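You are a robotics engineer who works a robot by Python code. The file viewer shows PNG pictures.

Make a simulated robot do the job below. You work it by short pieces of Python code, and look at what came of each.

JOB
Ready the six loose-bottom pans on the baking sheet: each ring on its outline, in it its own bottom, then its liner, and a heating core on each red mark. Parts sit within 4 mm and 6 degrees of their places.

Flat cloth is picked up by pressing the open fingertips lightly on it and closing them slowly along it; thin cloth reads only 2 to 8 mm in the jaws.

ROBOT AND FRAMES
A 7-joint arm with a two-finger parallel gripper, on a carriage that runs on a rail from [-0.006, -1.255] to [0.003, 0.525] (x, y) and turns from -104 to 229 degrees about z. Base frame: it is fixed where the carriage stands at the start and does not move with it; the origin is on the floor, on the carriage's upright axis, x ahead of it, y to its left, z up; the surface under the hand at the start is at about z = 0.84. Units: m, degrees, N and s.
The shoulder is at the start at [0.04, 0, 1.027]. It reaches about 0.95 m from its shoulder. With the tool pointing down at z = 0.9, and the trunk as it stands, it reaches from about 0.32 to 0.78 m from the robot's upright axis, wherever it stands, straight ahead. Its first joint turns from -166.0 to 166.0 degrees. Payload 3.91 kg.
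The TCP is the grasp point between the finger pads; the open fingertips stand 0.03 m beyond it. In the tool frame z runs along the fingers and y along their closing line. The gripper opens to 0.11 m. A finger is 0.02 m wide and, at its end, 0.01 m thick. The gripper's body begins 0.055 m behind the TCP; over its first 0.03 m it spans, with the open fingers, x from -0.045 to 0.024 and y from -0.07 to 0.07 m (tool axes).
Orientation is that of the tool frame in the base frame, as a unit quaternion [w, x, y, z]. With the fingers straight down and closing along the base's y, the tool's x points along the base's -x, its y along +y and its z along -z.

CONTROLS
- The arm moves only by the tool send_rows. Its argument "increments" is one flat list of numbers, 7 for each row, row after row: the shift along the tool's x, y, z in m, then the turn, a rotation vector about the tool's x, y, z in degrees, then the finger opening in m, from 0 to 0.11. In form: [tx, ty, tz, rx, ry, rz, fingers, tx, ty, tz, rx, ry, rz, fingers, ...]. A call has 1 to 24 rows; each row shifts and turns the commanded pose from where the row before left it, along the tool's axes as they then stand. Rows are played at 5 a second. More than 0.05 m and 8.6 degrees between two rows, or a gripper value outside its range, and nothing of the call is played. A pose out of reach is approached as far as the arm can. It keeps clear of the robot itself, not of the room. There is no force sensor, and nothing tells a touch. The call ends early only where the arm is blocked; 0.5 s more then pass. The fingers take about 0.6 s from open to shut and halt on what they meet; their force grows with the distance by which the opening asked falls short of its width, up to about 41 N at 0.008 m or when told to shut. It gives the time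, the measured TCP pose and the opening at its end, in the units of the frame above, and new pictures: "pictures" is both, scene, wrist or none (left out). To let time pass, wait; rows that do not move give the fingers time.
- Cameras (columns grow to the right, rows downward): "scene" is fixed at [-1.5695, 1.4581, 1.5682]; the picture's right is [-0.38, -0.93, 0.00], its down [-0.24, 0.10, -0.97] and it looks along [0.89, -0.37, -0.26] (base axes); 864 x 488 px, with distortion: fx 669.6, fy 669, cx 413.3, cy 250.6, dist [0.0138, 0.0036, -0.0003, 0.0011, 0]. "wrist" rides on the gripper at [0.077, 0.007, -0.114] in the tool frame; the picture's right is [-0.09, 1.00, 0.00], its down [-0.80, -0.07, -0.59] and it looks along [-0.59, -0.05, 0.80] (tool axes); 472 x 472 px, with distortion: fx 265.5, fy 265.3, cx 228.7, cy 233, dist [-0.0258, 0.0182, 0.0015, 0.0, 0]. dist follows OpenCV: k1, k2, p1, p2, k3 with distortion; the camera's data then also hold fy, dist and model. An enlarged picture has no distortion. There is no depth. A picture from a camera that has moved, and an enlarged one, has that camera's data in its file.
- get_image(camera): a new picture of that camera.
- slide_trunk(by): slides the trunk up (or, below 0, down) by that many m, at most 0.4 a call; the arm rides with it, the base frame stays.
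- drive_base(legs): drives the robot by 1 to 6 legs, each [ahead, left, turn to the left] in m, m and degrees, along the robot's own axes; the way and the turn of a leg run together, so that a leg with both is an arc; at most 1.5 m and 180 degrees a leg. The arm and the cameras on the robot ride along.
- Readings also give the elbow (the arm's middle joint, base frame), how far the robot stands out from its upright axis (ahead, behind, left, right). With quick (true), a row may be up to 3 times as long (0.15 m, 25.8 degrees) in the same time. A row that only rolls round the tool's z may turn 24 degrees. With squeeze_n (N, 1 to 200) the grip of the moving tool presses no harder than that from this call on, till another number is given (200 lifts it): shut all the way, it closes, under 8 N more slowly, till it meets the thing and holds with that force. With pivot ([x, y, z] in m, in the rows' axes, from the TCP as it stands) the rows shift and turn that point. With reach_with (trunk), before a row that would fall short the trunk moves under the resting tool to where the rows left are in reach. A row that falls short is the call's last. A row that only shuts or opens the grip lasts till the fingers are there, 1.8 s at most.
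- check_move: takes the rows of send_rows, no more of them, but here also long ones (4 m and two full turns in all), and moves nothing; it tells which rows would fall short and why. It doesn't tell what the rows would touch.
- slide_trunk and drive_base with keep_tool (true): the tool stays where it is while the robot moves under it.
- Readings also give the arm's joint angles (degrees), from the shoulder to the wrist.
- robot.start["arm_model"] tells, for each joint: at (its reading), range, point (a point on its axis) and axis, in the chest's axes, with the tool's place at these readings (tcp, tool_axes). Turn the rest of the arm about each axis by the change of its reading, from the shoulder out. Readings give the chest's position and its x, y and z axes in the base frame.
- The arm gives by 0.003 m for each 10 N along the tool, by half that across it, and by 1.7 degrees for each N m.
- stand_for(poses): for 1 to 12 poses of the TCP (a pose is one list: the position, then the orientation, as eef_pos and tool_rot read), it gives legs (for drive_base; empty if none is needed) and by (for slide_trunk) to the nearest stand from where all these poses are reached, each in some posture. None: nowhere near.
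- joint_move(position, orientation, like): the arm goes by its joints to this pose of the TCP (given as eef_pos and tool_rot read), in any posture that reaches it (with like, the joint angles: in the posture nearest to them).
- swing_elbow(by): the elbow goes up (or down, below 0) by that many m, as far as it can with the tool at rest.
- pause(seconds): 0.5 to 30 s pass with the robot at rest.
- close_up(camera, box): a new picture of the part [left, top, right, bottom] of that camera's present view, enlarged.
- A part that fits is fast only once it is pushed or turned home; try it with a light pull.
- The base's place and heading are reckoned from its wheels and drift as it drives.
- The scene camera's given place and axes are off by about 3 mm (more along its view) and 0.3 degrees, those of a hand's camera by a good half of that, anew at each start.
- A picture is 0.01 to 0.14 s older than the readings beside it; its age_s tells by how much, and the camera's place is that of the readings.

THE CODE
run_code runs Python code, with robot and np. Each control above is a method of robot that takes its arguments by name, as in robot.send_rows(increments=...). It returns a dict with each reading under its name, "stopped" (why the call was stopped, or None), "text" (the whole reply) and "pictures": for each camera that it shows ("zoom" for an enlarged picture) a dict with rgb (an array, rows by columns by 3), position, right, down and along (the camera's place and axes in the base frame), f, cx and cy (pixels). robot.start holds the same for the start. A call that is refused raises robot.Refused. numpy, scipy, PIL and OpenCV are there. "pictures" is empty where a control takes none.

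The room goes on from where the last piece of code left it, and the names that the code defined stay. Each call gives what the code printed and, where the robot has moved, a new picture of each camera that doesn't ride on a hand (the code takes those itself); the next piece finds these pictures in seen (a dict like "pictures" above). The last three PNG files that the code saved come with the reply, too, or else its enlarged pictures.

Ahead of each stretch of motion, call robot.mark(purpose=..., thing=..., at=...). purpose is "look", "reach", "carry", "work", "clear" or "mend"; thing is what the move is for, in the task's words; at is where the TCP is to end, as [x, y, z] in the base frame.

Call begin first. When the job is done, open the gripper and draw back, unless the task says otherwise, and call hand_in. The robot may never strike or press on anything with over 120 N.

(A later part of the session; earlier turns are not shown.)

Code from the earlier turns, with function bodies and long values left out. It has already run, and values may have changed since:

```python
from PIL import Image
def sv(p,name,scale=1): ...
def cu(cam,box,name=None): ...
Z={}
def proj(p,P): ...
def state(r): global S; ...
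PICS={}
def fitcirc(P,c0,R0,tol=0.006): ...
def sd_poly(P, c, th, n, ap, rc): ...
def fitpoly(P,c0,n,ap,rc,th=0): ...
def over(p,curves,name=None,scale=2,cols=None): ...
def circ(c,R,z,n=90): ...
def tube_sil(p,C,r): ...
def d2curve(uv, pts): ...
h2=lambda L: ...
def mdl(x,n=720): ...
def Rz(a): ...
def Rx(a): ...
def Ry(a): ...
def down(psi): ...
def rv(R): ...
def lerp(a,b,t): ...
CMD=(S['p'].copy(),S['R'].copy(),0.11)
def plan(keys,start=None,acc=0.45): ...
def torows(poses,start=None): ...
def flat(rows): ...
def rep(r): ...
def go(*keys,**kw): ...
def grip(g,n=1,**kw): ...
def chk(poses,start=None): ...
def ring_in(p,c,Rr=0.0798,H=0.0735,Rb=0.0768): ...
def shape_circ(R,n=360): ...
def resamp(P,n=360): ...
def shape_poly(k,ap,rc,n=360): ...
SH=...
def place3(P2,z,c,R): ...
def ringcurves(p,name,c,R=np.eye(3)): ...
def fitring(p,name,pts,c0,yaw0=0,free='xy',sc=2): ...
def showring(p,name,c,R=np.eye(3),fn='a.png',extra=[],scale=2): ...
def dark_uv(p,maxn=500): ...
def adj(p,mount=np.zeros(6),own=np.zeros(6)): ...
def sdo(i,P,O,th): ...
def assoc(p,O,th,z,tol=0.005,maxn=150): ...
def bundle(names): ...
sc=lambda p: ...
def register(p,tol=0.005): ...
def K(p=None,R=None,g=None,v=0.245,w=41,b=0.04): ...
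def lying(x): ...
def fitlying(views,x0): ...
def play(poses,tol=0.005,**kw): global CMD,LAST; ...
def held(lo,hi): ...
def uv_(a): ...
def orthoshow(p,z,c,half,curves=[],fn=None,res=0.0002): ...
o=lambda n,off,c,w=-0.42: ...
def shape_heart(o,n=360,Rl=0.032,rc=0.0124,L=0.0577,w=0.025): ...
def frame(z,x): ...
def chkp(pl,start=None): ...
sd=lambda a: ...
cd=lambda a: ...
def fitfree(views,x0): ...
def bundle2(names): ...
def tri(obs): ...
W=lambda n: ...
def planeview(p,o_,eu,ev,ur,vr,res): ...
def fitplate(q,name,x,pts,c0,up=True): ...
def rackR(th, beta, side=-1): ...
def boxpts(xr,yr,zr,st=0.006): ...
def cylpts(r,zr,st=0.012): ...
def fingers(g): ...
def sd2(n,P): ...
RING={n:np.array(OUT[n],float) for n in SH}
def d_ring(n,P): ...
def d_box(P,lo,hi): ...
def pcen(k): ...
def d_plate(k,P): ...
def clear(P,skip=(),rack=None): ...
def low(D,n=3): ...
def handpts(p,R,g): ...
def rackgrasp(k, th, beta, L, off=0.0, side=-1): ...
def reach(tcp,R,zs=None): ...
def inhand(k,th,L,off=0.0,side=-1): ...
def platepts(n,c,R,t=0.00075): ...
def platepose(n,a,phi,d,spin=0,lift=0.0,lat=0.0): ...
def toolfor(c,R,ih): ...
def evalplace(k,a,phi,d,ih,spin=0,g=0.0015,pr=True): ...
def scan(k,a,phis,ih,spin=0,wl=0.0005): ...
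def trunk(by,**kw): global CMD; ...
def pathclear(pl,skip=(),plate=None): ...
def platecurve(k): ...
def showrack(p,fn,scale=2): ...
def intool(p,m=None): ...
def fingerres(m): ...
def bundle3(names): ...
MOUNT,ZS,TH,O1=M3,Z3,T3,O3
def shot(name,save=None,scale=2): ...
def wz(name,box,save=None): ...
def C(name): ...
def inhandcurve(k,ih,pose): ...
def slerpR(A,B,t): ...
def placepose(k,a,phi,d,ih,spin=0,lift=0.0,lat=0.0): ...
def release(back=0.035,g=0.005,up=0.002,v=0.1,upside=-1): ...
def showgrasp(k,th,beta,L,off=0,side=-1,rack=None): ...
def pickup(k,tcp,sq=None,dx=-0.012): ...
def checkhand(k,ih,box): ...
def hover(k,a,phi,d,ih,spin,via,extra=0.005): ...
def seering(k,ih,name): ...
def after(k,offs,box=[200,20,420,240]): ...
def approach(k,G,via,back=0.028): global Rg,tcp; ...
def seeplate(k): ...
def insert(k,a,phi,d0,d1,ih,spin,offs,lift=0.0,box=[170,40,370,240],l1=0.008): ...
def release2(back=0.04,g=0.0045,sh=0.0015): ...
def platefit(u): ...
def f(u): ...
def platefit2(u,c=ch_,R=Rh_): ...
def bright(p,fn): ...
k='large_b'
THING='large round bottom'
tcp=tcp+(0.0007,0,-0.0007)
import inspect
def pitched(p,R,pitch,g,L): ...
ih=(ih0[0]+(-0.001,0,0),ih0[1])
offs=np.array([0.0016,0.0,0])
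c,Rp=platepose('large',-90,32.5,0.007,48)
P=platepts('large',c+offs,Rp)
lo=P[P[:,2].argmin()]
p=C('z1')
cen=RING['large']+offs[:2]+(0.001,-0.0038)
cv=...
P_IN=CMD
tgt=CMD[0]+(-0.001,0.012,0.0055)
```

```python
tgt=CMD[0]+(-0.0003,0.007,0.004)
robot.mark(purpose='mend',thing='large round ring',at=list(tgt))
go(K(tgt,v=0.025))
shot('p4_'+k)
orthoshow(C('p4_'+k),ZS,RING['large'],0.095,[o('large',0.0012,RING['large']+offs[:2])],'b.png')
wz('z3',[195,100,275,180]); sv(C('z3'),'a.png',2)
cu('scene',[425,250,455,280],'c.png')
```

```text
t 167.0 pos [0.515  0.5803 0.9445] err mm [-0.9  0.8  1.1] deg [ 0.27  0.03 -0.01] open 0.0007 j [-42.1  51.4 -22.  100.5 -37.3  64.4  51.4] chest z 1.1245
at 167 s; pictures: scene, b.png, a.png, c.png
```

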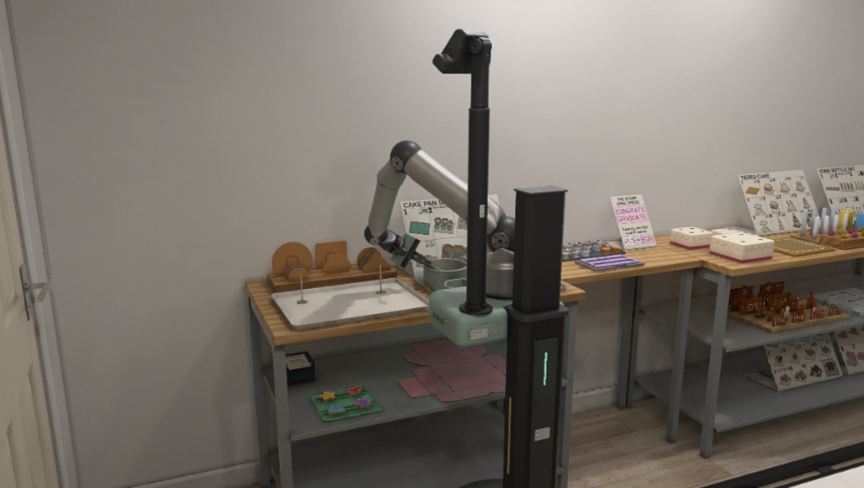

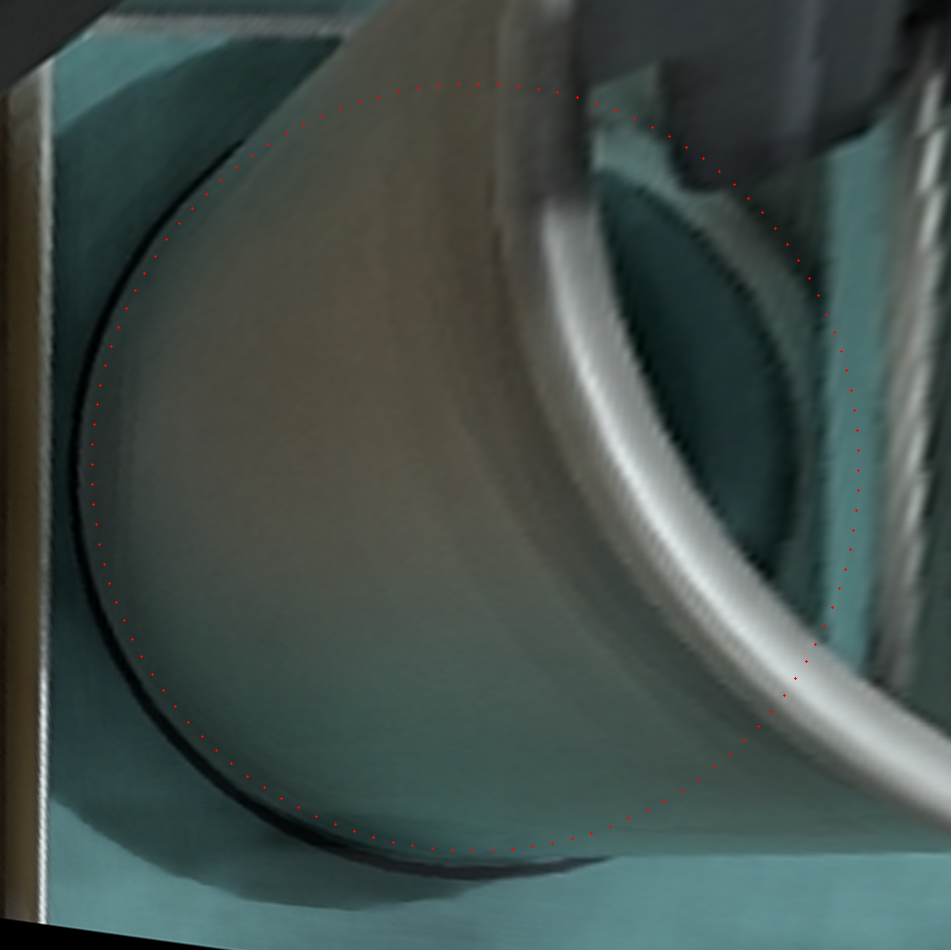

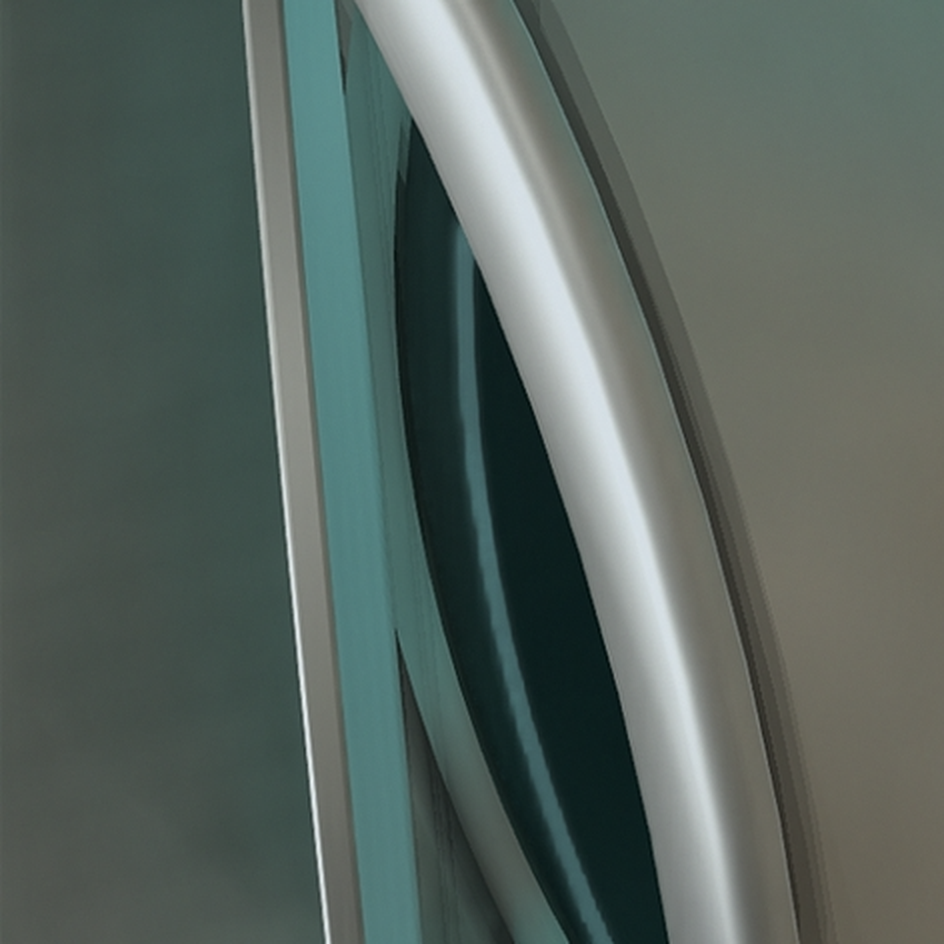

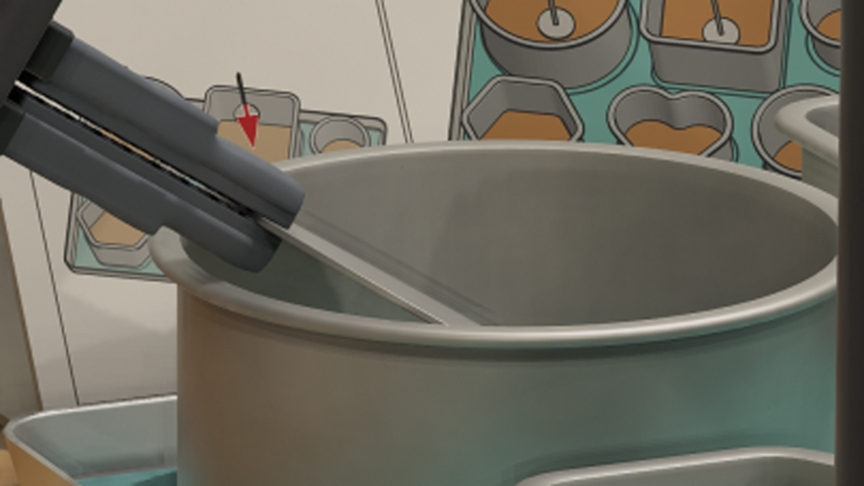

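```python
tgt=P_IN[0]+(-0.0012,0.0045,0.0002)
robot.mark(purpose='carry',thing=THING,at=list(tgt))
go(K(tgt+(0,0,0.003),v=0.035,b=0.002),K(tgt,v=0.02))
shot('p5_'+k)
orthoshow(C('p5_'+k),ZS,RING['large'],0.095,[o('large',0.0012,RING['large']+offs[:2])],'b.png')
wz('z4',[195,100,275,180]); sv(C('z4'),'a.png',2)
cu('scene',[425,250,455,280],'c.png')
```

```text
t 168.0 pos [0.5155 0.5645 0.9374] err mm [-0.5 -0.5  3.3] deg [ 0.27  0.03 -0.01] open 0.0007 j [-41.3  52.1 -22.6 101.7 -38.1  62.3  52. ] chest z 1.1245
at 168 s; pictures: scene, b.png, a.png, c.png
```

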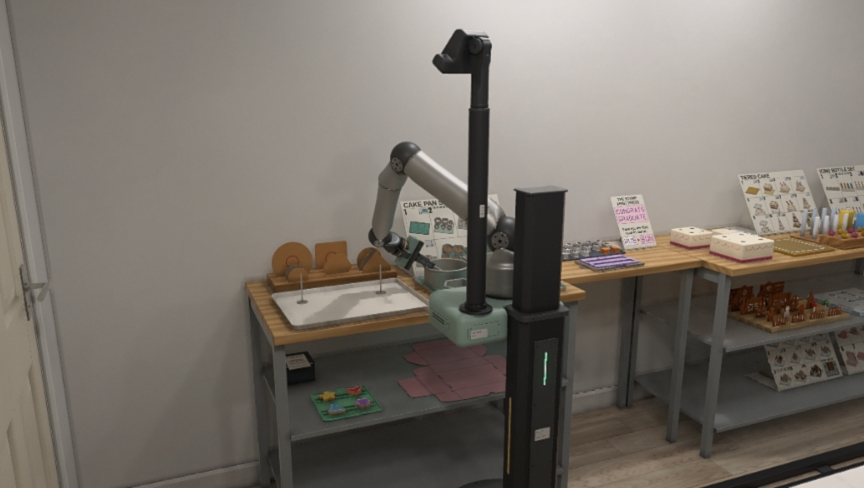

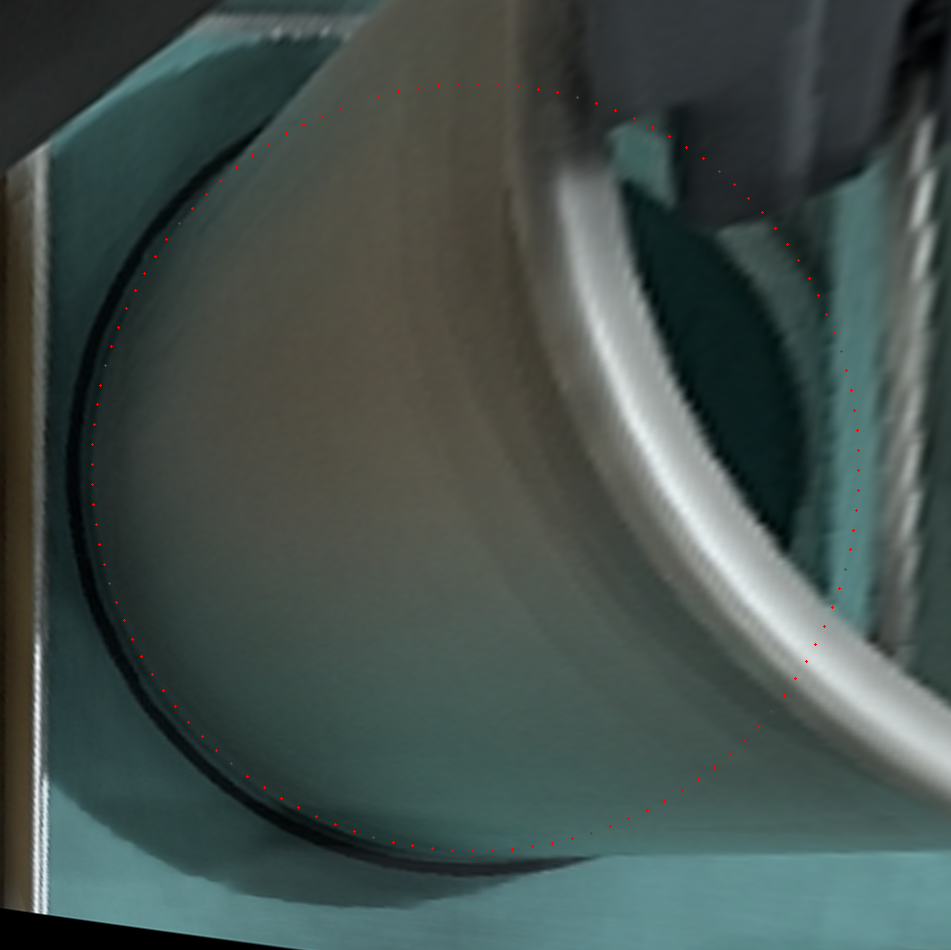

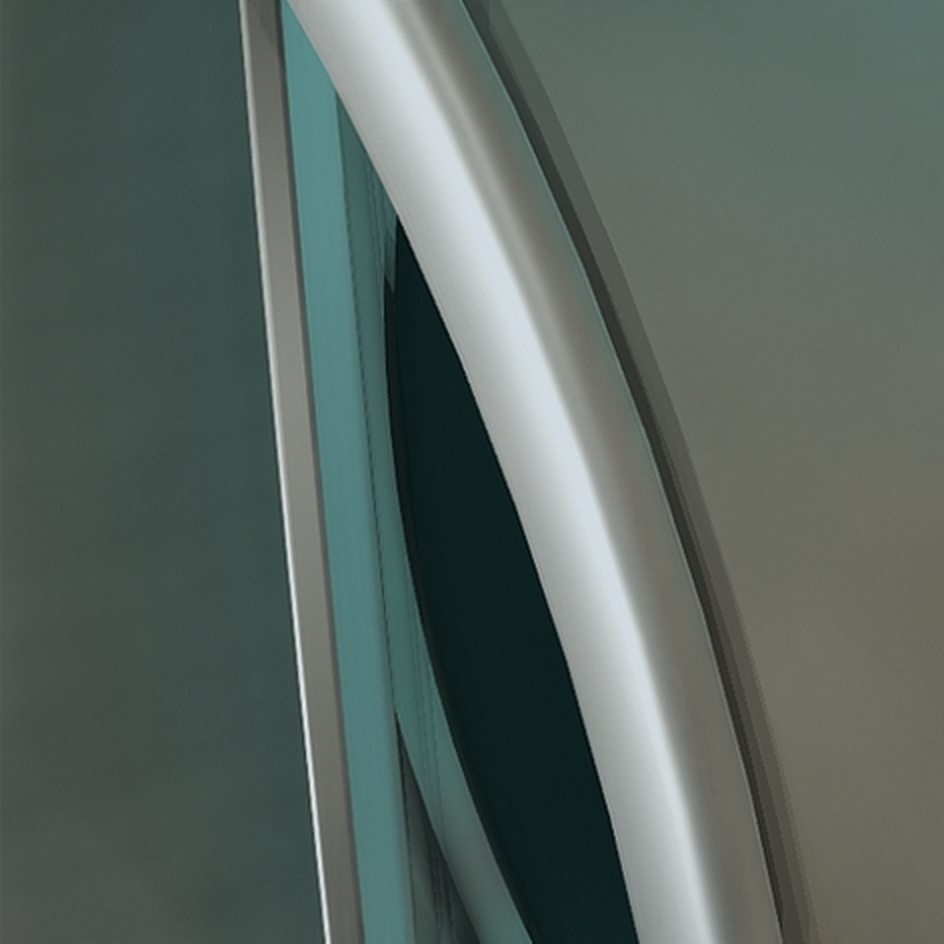

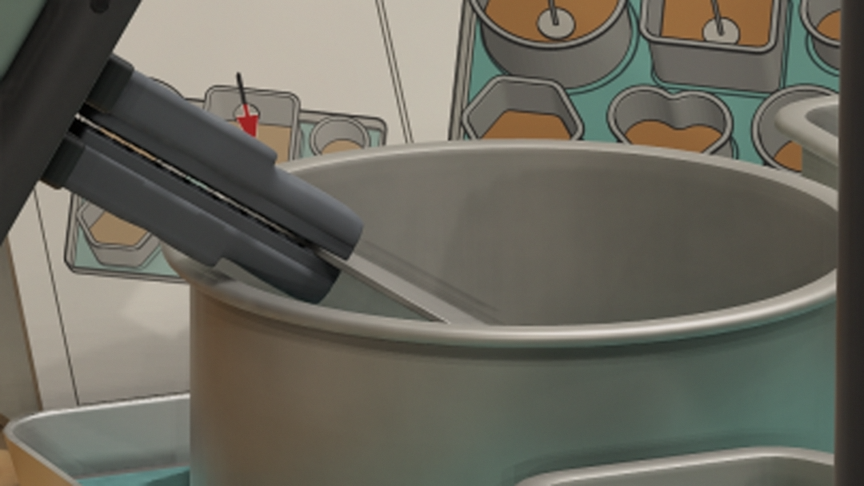

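```python
def release3(pitch=18,g=0.0062,sh=0.0018,L=0.009,back=0.035,up=0.02):
    p,R=CMD[0]-sh*CMD[1][:,1],CMD[1]; p2,R2=pitched(p,R,pitch,g,L); end=p2-back*R2[:,2]+(0,0,up)
    robot.mark(purpose='clear',thing=THING,at=list(end))
    q=(p,R,g); play([q,q])
    if S['open']<g-0.002: play([q,q])
    keys=[K(*pitched(p,R,pitch*t,g,L),w=32,b=0.002) for t in (0.33,0.66,1.0)]+[K(p2-0.018*R2[:,2],v=0.09,b=0.005),K(end,v=0.15)]
    pl=plan(keys); play(pl)
release3()
offs=np.array([0.0010,0.0005,0]); after(k,offs)
```

```text
t 168.6 pos [0.5157 0.5638 0.9355] err mm [-0.3 -0.3 -0.1] deg [ 0.27  0.03 -0.01] open 0.0058 j [-41.2  52.  -22.6 101.7 -38.2  62.2  51.8] chest z 1.1245 
t 170.3 pos [0.5173 0.5811 0.9886] err mm [ 1.2 -0.1  1.7] deg [-0.02 -0.12  0.08] open 0.0058 j [-34.9  38.  -17.2 105.  -31.5  57.6  42.1] chest z 1.1245
at 170 s; pictures: scene, a.png, b.png
```

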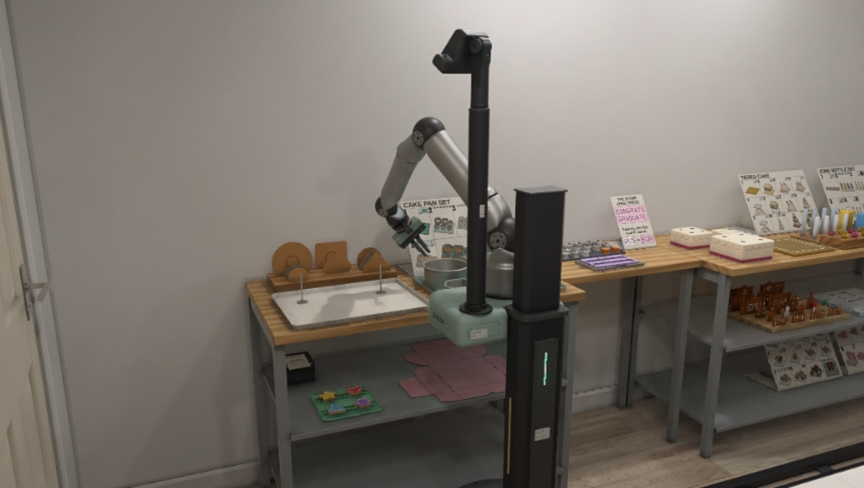

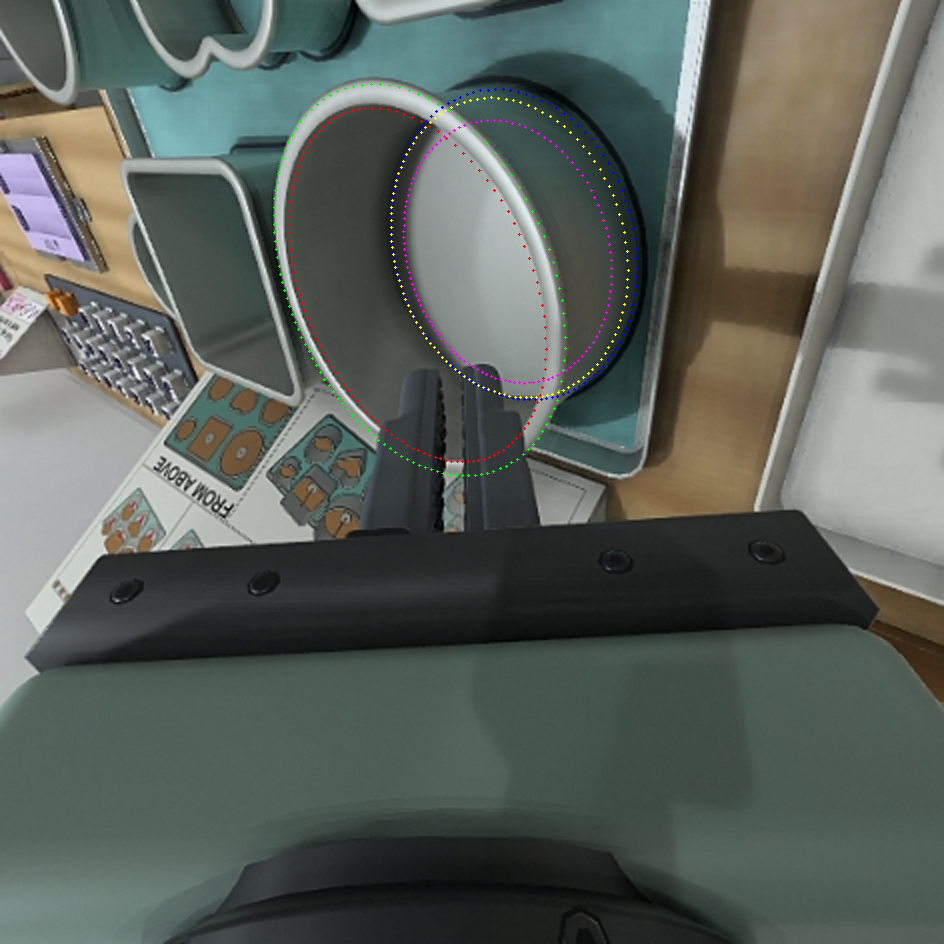

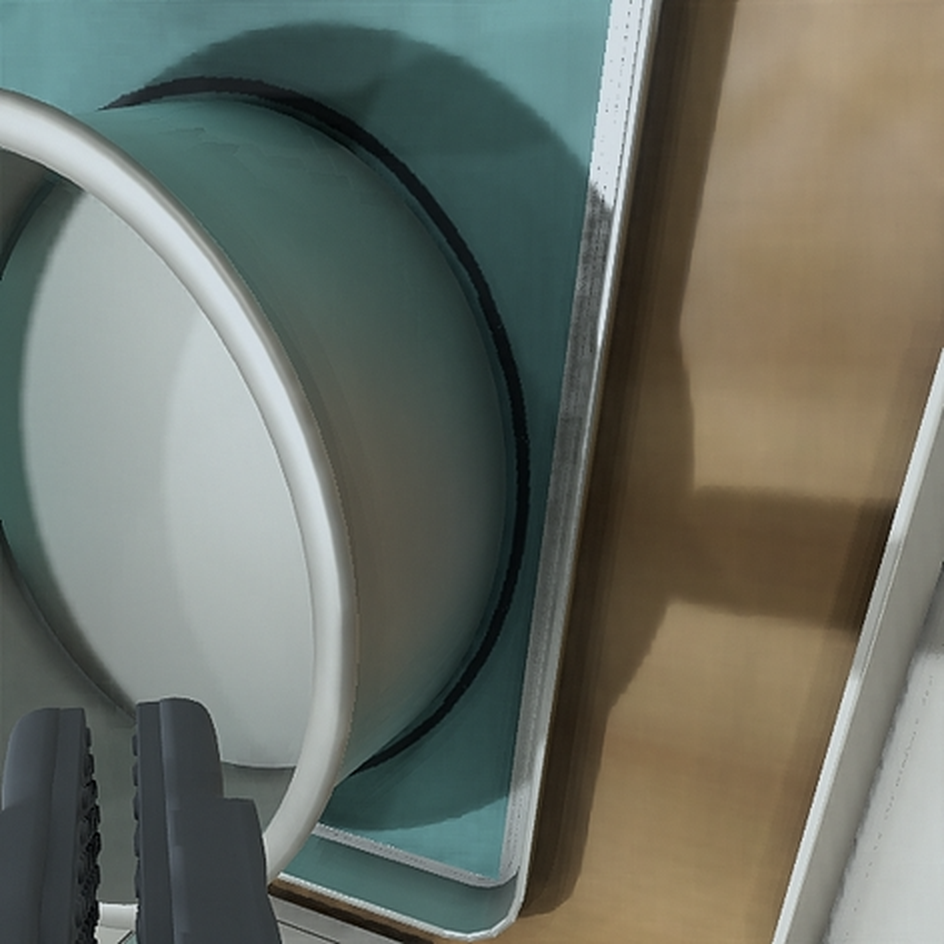

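```python
orthoshow(C('r_'+k),ZS+0.003,RING['large'],0.095,[o('large',-0.0013,RING['large']+offs[:2])],'a.png')
pose=PICS['l_zlarge_b']['cmd']; p=sc(Z['l_large_b'])
f=np.array([[x,0.011*s,z] for s in (1,-1) for x in (-0.01,0.01) for z in np.linspace(0,0.03,16)]+[[x,0.011*s,0.03] for s in (1,-1) for x in np.linspace(-0.01,0.01,11)])
f2=np.array([[x,-0.001,0.03] for x in np.linspace(-0.01,0.01,11)])
im=over(p,[inhandcurve('large_b',ih,pose)[::3],f@pose[1].T+pose[0],f2@pose[1].T+pose[0]],None,2)
print(im.shape); Image.fromarray(im).save('b.png')
```

```text
(972, 1728, 3)
at 170 s; pictures: a.png, b.png
```

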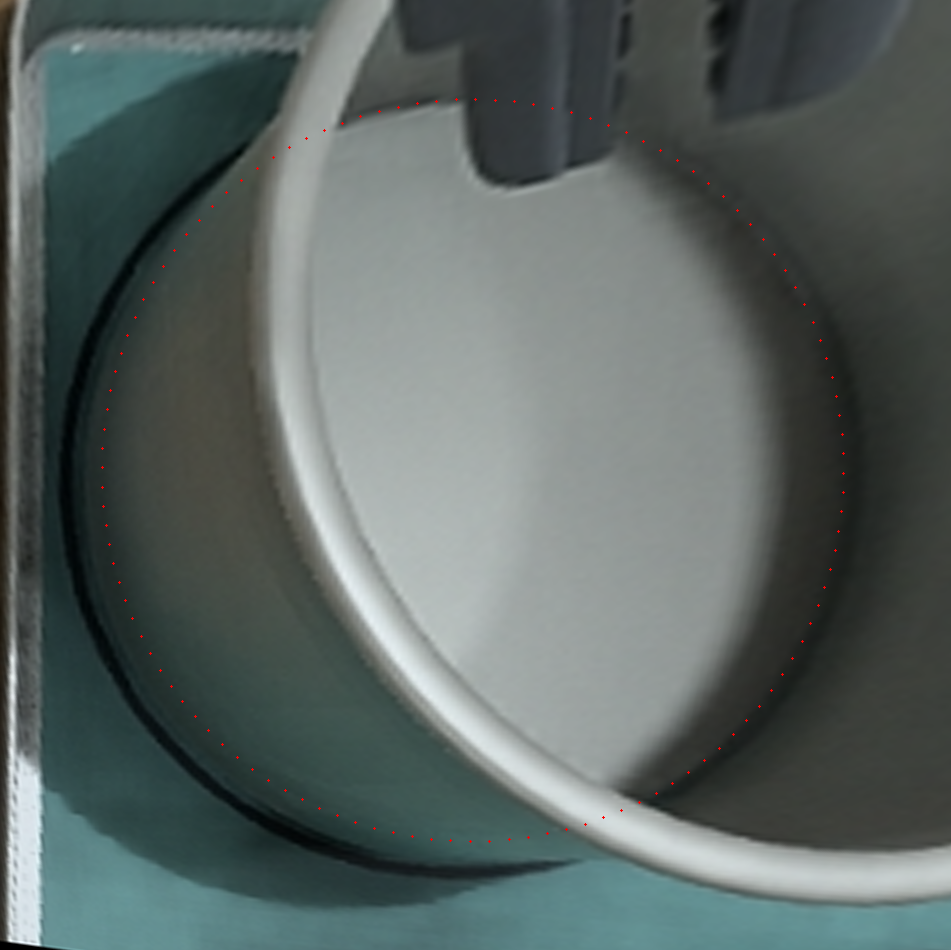

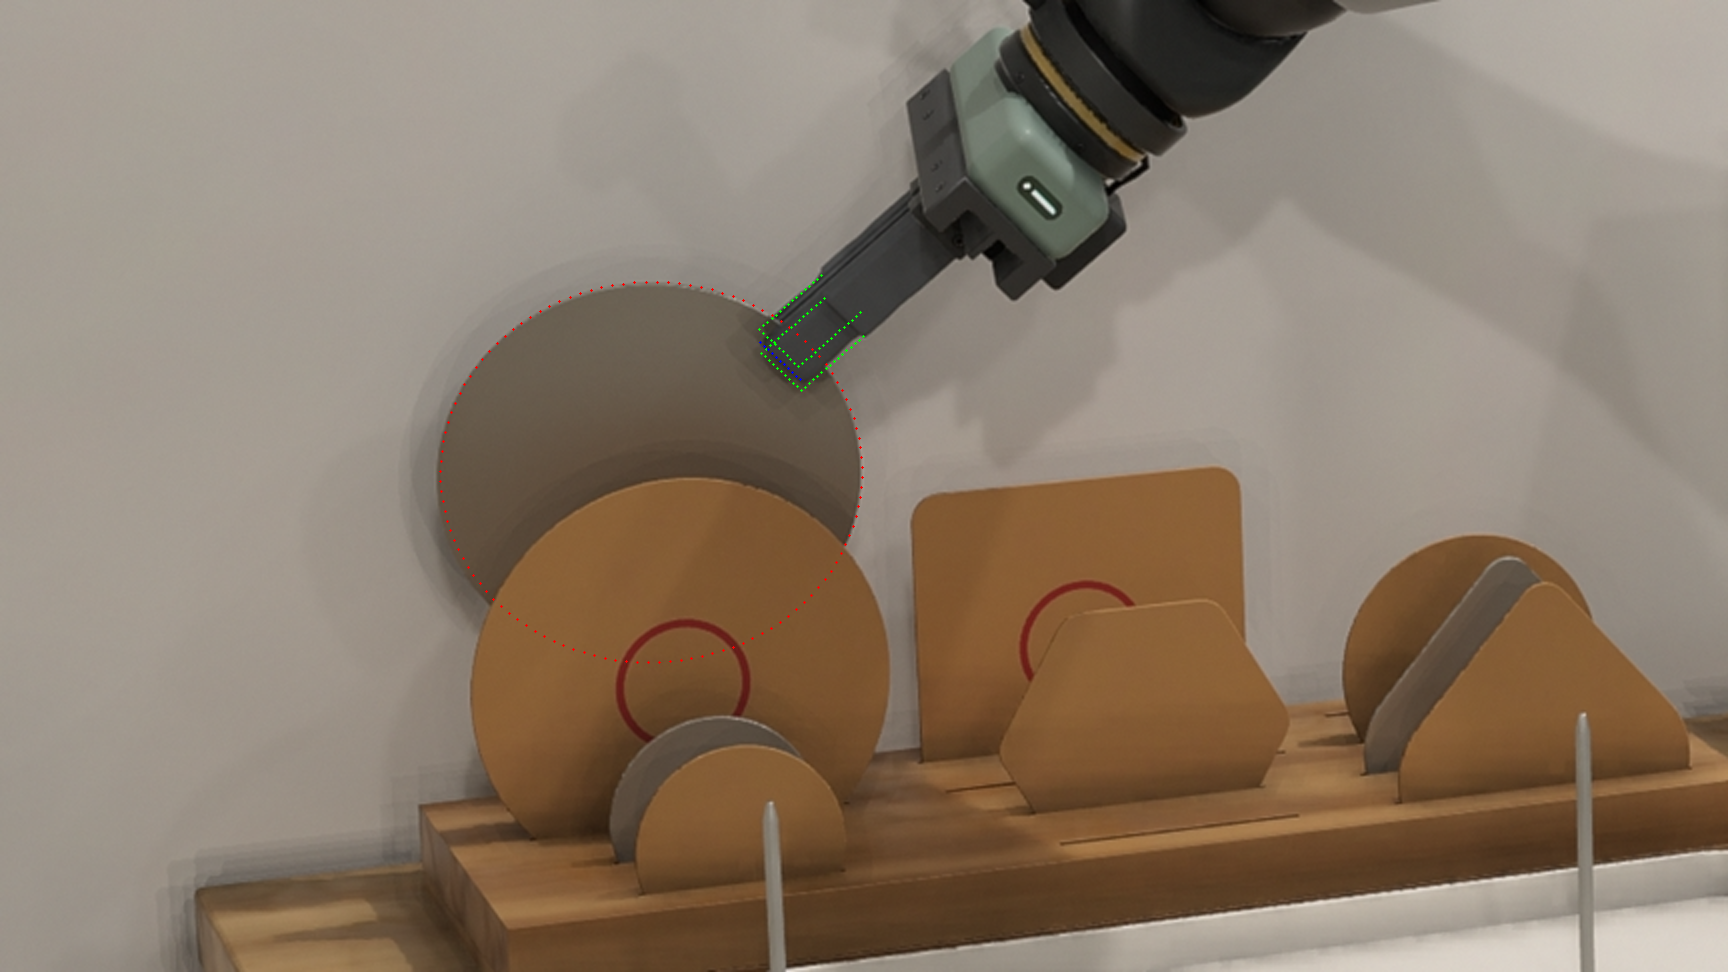

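```python
k='small_b'; THING='small round bottom'
for th in (30,33,36,40):
    for beta in (0,2,4):
        t_,R_=rackgrasp(k,th,beta,0.010); print(th,beta,low(clear(handpts(t_,R_,0.016),(k,)),4),'%.3f'%reach(t_+(0,0,0.03),R_,1.125)[0])
ih=inhand(k,36,0.010)
for phi in (42,44,46,48):
    for d in (0.002,0.004,0.006): evalplace(k,90,phi,d,ih,36)
```

```text
30 0 large_l 4.8 small_l 21.5 square_l 28.6 rack 31.4 0.752
30 2 large_l 6.3 small_l 21.3 rack 30.8 square_l 31.2 0.745
30 4 large_l 8.0 small_l 21.1 rack 30.3 square_l 33.5 0.738
33 0 large_l 5.6 small_l 21.5 square_l 25.5 rack 30.1 0.747
33 2 large_l 7.2 small_l 21.3 square_l 28.2 rack 29.6 0.740
33 4 large_l 8.8 small_l 21.1 rack 29.0 square_l 31.0 0.733
36 0 large_l 6.8 small_l 21.5 square_l 23.5 hex_l 25.0 0.742
36 2 large_l 8.4 small_l 21.3 hex_l 24.8 square_l 26.5 0.735
36 4 large_l 10.1 small_l 21.1 hex_l 24.9 rack 27.9 0.728
40 0 large_l 8.5 hex_l 16.9 small_l 21.5 square_l 23.0 0.736
40 2 large_l 10.0 hex_l 16.6 small_l 21.3 square_l 25.9 0.729
40 4 large_l 11.7 hex_l 16.7 small_l 21.1 rack 26.3 0.722
small_b a 90 phi 42 d 2.0: wall 1.2 onlip 1.0 | ring_small -1.5 table 15.9 ring_square 72.5 | wrist [ 0.534 -0.001  1.043] 0.724
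small_b a 90 phi 42 d 4.0: wall 0.7 onlip 3.0 | ring_small -1.3 table 15.9 ring_square 70.6 | wrist [0.534 0.001 1.043] 0.722
small_b a 90 phi 42 d 6.0: wall 0.2 onlip 5.0 | ring_small 0.3 table 15.9 ring_square 68.7 | wrist [0.535 0.003 1.043] 0.721
small_b a 90 phi 44 d 2.0: wall 1.2 onlip 0.1 | ring_small -0.4 table 17.7 ring_square 71.3 | wrist [0.535 0.006 1.051] 0.719
small_b a 90 phi 44 d 4.0: wall 0.8 onlip 2.1 | ring_small 1.2 table 17.7 ring_square 69.4 | wrist [0.535 0.008 1.051] 0.717
small_b a 90 phi 44 d 6.0: wall 0.3 onlip 4.1 | ring_small 2.3 table 17.7 ring_square 67.5 | wrist [0.535 0.01  1.051] 0.716
small_b a 90 phi 46 d 2.0: wall 1.2 onlip -0.8 | ring_small 1.9 table 19.5 ring_square 70.1 | wrist [0.535 0.012 1.058] 0.713
small_b a 90 phi 46 d 4.0: wall 0.8 onlip 1.2 | ring_small 3.1 table 19.5 ring_square 68.1 | wrist [0.535 0.014 1.058] 0.712
small_b a 90 phi 46 d 6.0: wall 0.3 onlip 3.2 | ring_small 4.6 table 19.5 ring_square 66.2 | wrist [0.535 0.016 1.058] 0.710
small_b a 90 phi 48 d 2.0: wall 1.2 onlip -1.7 | ring_small 3.7 table 21.3 ring_square 68.9 | wrist [0.535 0.019 1.065] 0.708
small_b a 90 phi 48 d 4.0: wall 0.8 onlip 0.3 | ring_small 5.2 table 21.3 ring_square 66.9 | wrist [0.535 0.021 1.065] 0.706
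small_b a 90 phi 48 d 6.0: wall 0.3 onlip 2.3 | ring_small 6.6 table 21.3 ring_square 65.0 | wrist [0.535 0.023 1.065] 0.705
at 170 s; pictures: none, as the robot has not moved
```

```python
G=dict(th=38,beta=2,L=0.010,off=0)
pl=approach(k,G,[((0.56,0.68,1.04),0.35,0.08),((0.655,0.87,1.02),0.9,0.05)])
D={}
for q in pl:
    for n,v in clear(handpts(*q)).items(): D[n]=min(D.get(n,9),v)
assert min(D.values())>0.008, low(D)
robot.mark(purpose='reach',thing=THING,at=list(tcp))
play(pl); seeplate(k)
```

```text
large_l 18.4 small_b 19.2 small_l 25.1 hex_l 25.6 square_l 28.3 | grasp large_l 9.2 hex_l 20.7 small_l 21.3 max reach 0.733
19 rows: every row is in reach
t 174.1 pos [0.7131 0.9359 0.9499] err mm [ 0.1 -1.3 -0.2] deg [-0.1   0.15  0.14] open 0.0161 j [-23.8  72.3  -1.2  38.4  41.8  57.8  94.9] chest z 1.1245
at 174 s; pictures: scene, a.png, b.png
```

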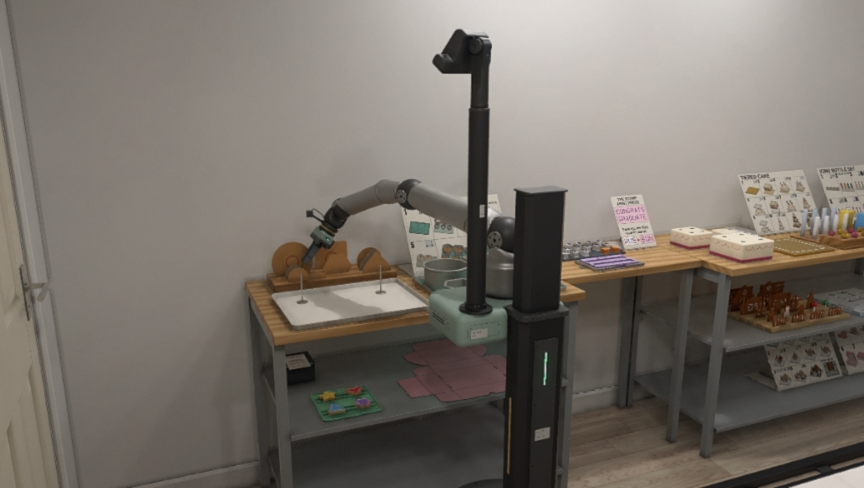

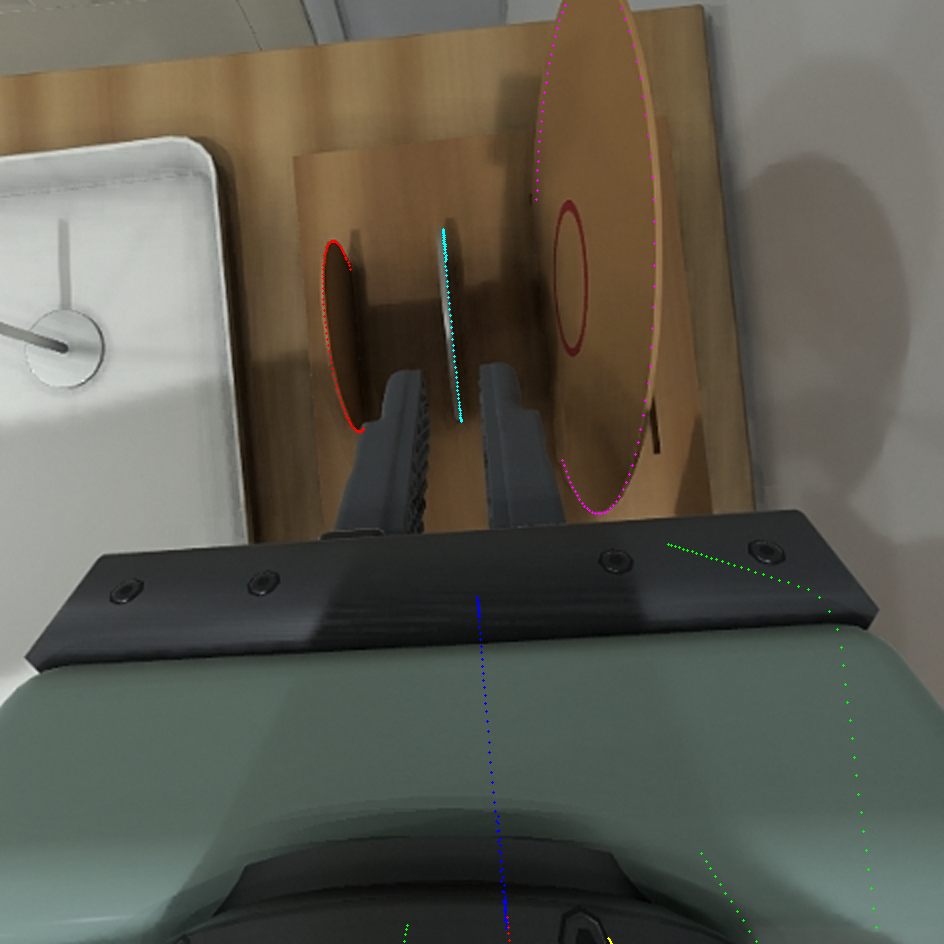

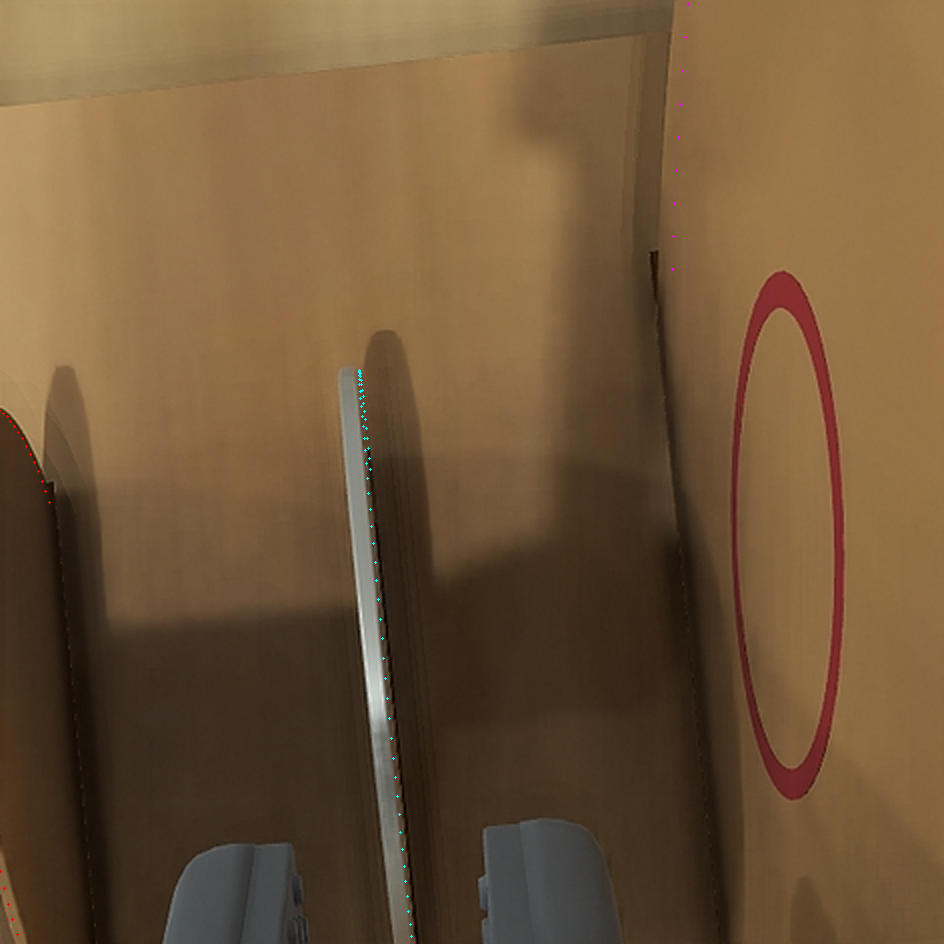

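```python
tcp=tcp+(-0.001,0,0)
pickup(k,tcp,dx=-0.008)
ih=inhand(k,38,0.010); checkhand(k,ih,[265,215,355,285])
```

```text
t 175.2 pos [0.7129 0.9551 0.9286] err mm [-0.   0.7  0.6] deg [-0.21  0.05  0.19] open 0.0161 j [-25.1  76.8  -1.4  32.6  41.5  58.   96.9] chest z 1.1245 
t 175.7 pos [0.7124 0.9551 0.9284] err mm [-0.5  0.7  0.4] deg [-0.11  0.1   0.29] open 0.0007 j [-25.   76.8  -1.4  32.6  41.4  58.2  96.9] chest z 1.1245 
t 177.2 pos [0.7044 0.9543 0.9949] err mm [-0.5 -0.1  1.9] deg [-0.03 -0.08  0.06] open 0.0007 j [-25.4  68.8  -1.6  38.5  40.7  59.5  98.6] chest z 1.1245
at 177 s; pictures: scene, a.png, b.png
```

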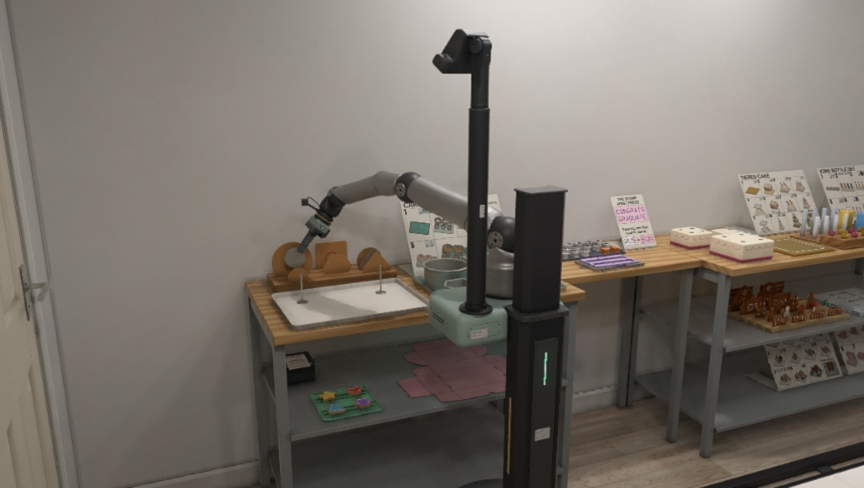

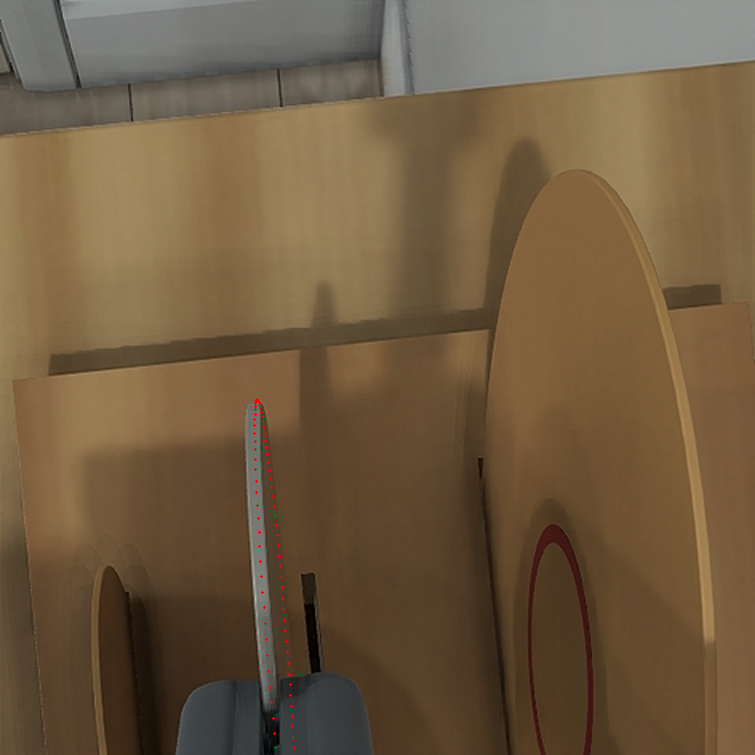

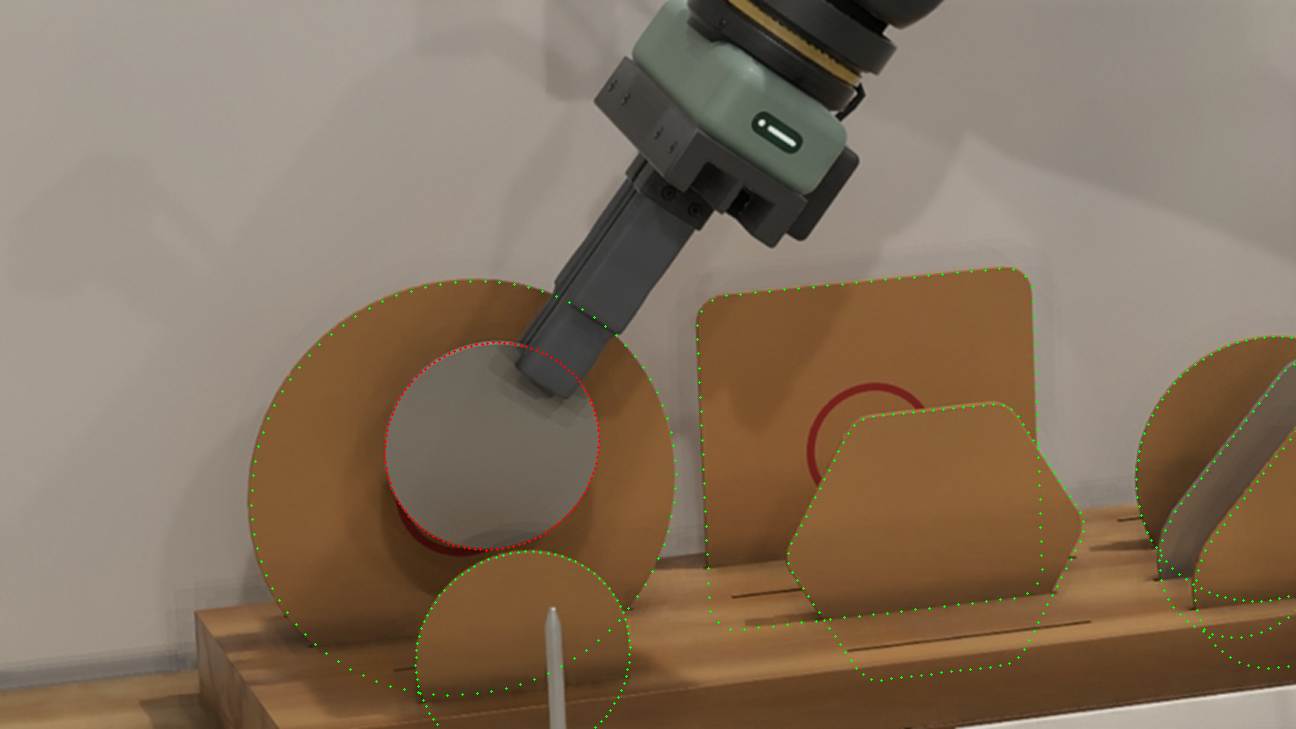

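```python
pl,hp=hover(k,90,45,0.002,ih,38,[((0.665,0.90,1.06),0.05,0.04),((0.55,0.62,1.09),0.45,0.1),((0.525,0.25,1.07),0.95,0.08)])
t=chkp(pl+[placepose(k,90,45,0.005,ih,38)+(0.0,)]); print([q[0].round(3).tolist() for q in pl[::3]])
for q in pl[::3]:
    P=np.r_[handpts(*q),platepts('small',q[0]+q[1]@ih[0],q[1]@ih[1])]; print(q[0].round(3),low(clear(P)),'%.3f'%reach(q[0],q[1],1.125)[0])
```

```text
[0.5356 0.1537 0.9659] ring_small 13.1 small_l 26.0 ring_square 30.9 table 37.7 large_l 43.5 max reach 0.716
22 rows: every row is in reach
[[0.699, 0.946, 1.003], [0.646, 0.853, 1.065], [0.59, 0.718, 1.079], [0.55, 0.579, 1.086], [0.537, 0.434, 1.08], [0.528, 0.288, 1.071], [0.534, 0.164, 1.005]]
[0.699 0.946 1.003] small_l 26.0 large_l 43.5 rack 52.5 0.716
[0.646 0.853 1.065] hex_l 86.1 small_l 100.7 large_l 108.2 0.641
[0.59  0.718 1.079] core1 77.9 heart_l 120.5 table 138.9 0.563
[0.55  0.579 1.086] ring_large 105.2 core1 119.9 heart_l 144.9 0.529
[0.537 0.434 1.08 ] ring_large 107.1 ring_square 126.1 card 141.8 0.558
[0.528 0.288 1.071] ring_square 92.5 ring_large 102.0 card 136.6 0.623
[0.534 0.164 1.005] ring_square 30.9 ring_small 45.4 table 76.8 0.704
at 177 s; pictures: scene
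```

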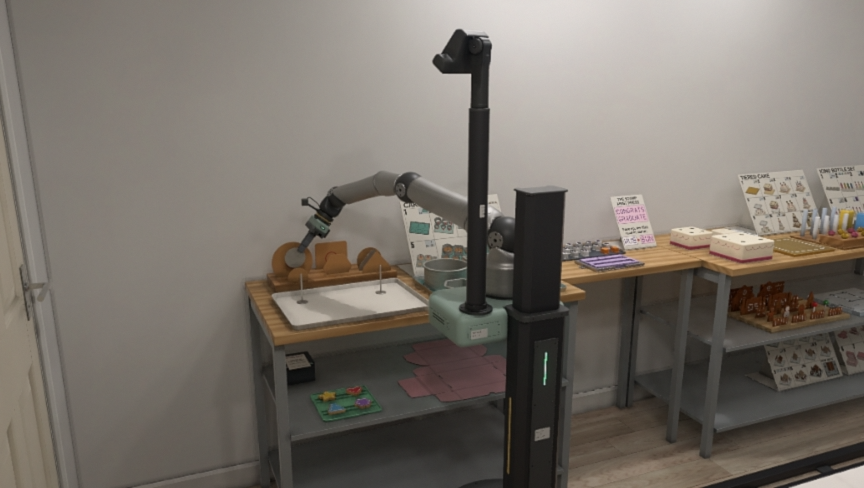

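```python
robot.mark(purpose='carry',thing=THING,at=list(placepose(k,90,45,0.005,ih,38)[0]))
play(pl); held(0.0002,0.004); seering(k,ih,'h_'+k)
orthoshow(C('h_'+k),ZS,RING['small'],0.06,[o('small',0.0012,RING['small']),o('small',-0.0104,RING['small'])],'c.png',res=0.000125);
```

```text
t 181.9 pos [0.5333 0.1532 0.9666] err mm [-2.3 -0.5  0.7] deg [ 0.18 -0.1  -0.26] open 0.0007 j [ 38.5  70.3 -21.6  46.2  47.3 104.4 123.2] chest z 1.1258
at 182 s; pictures: scene, a.png, b.png, c.png
```

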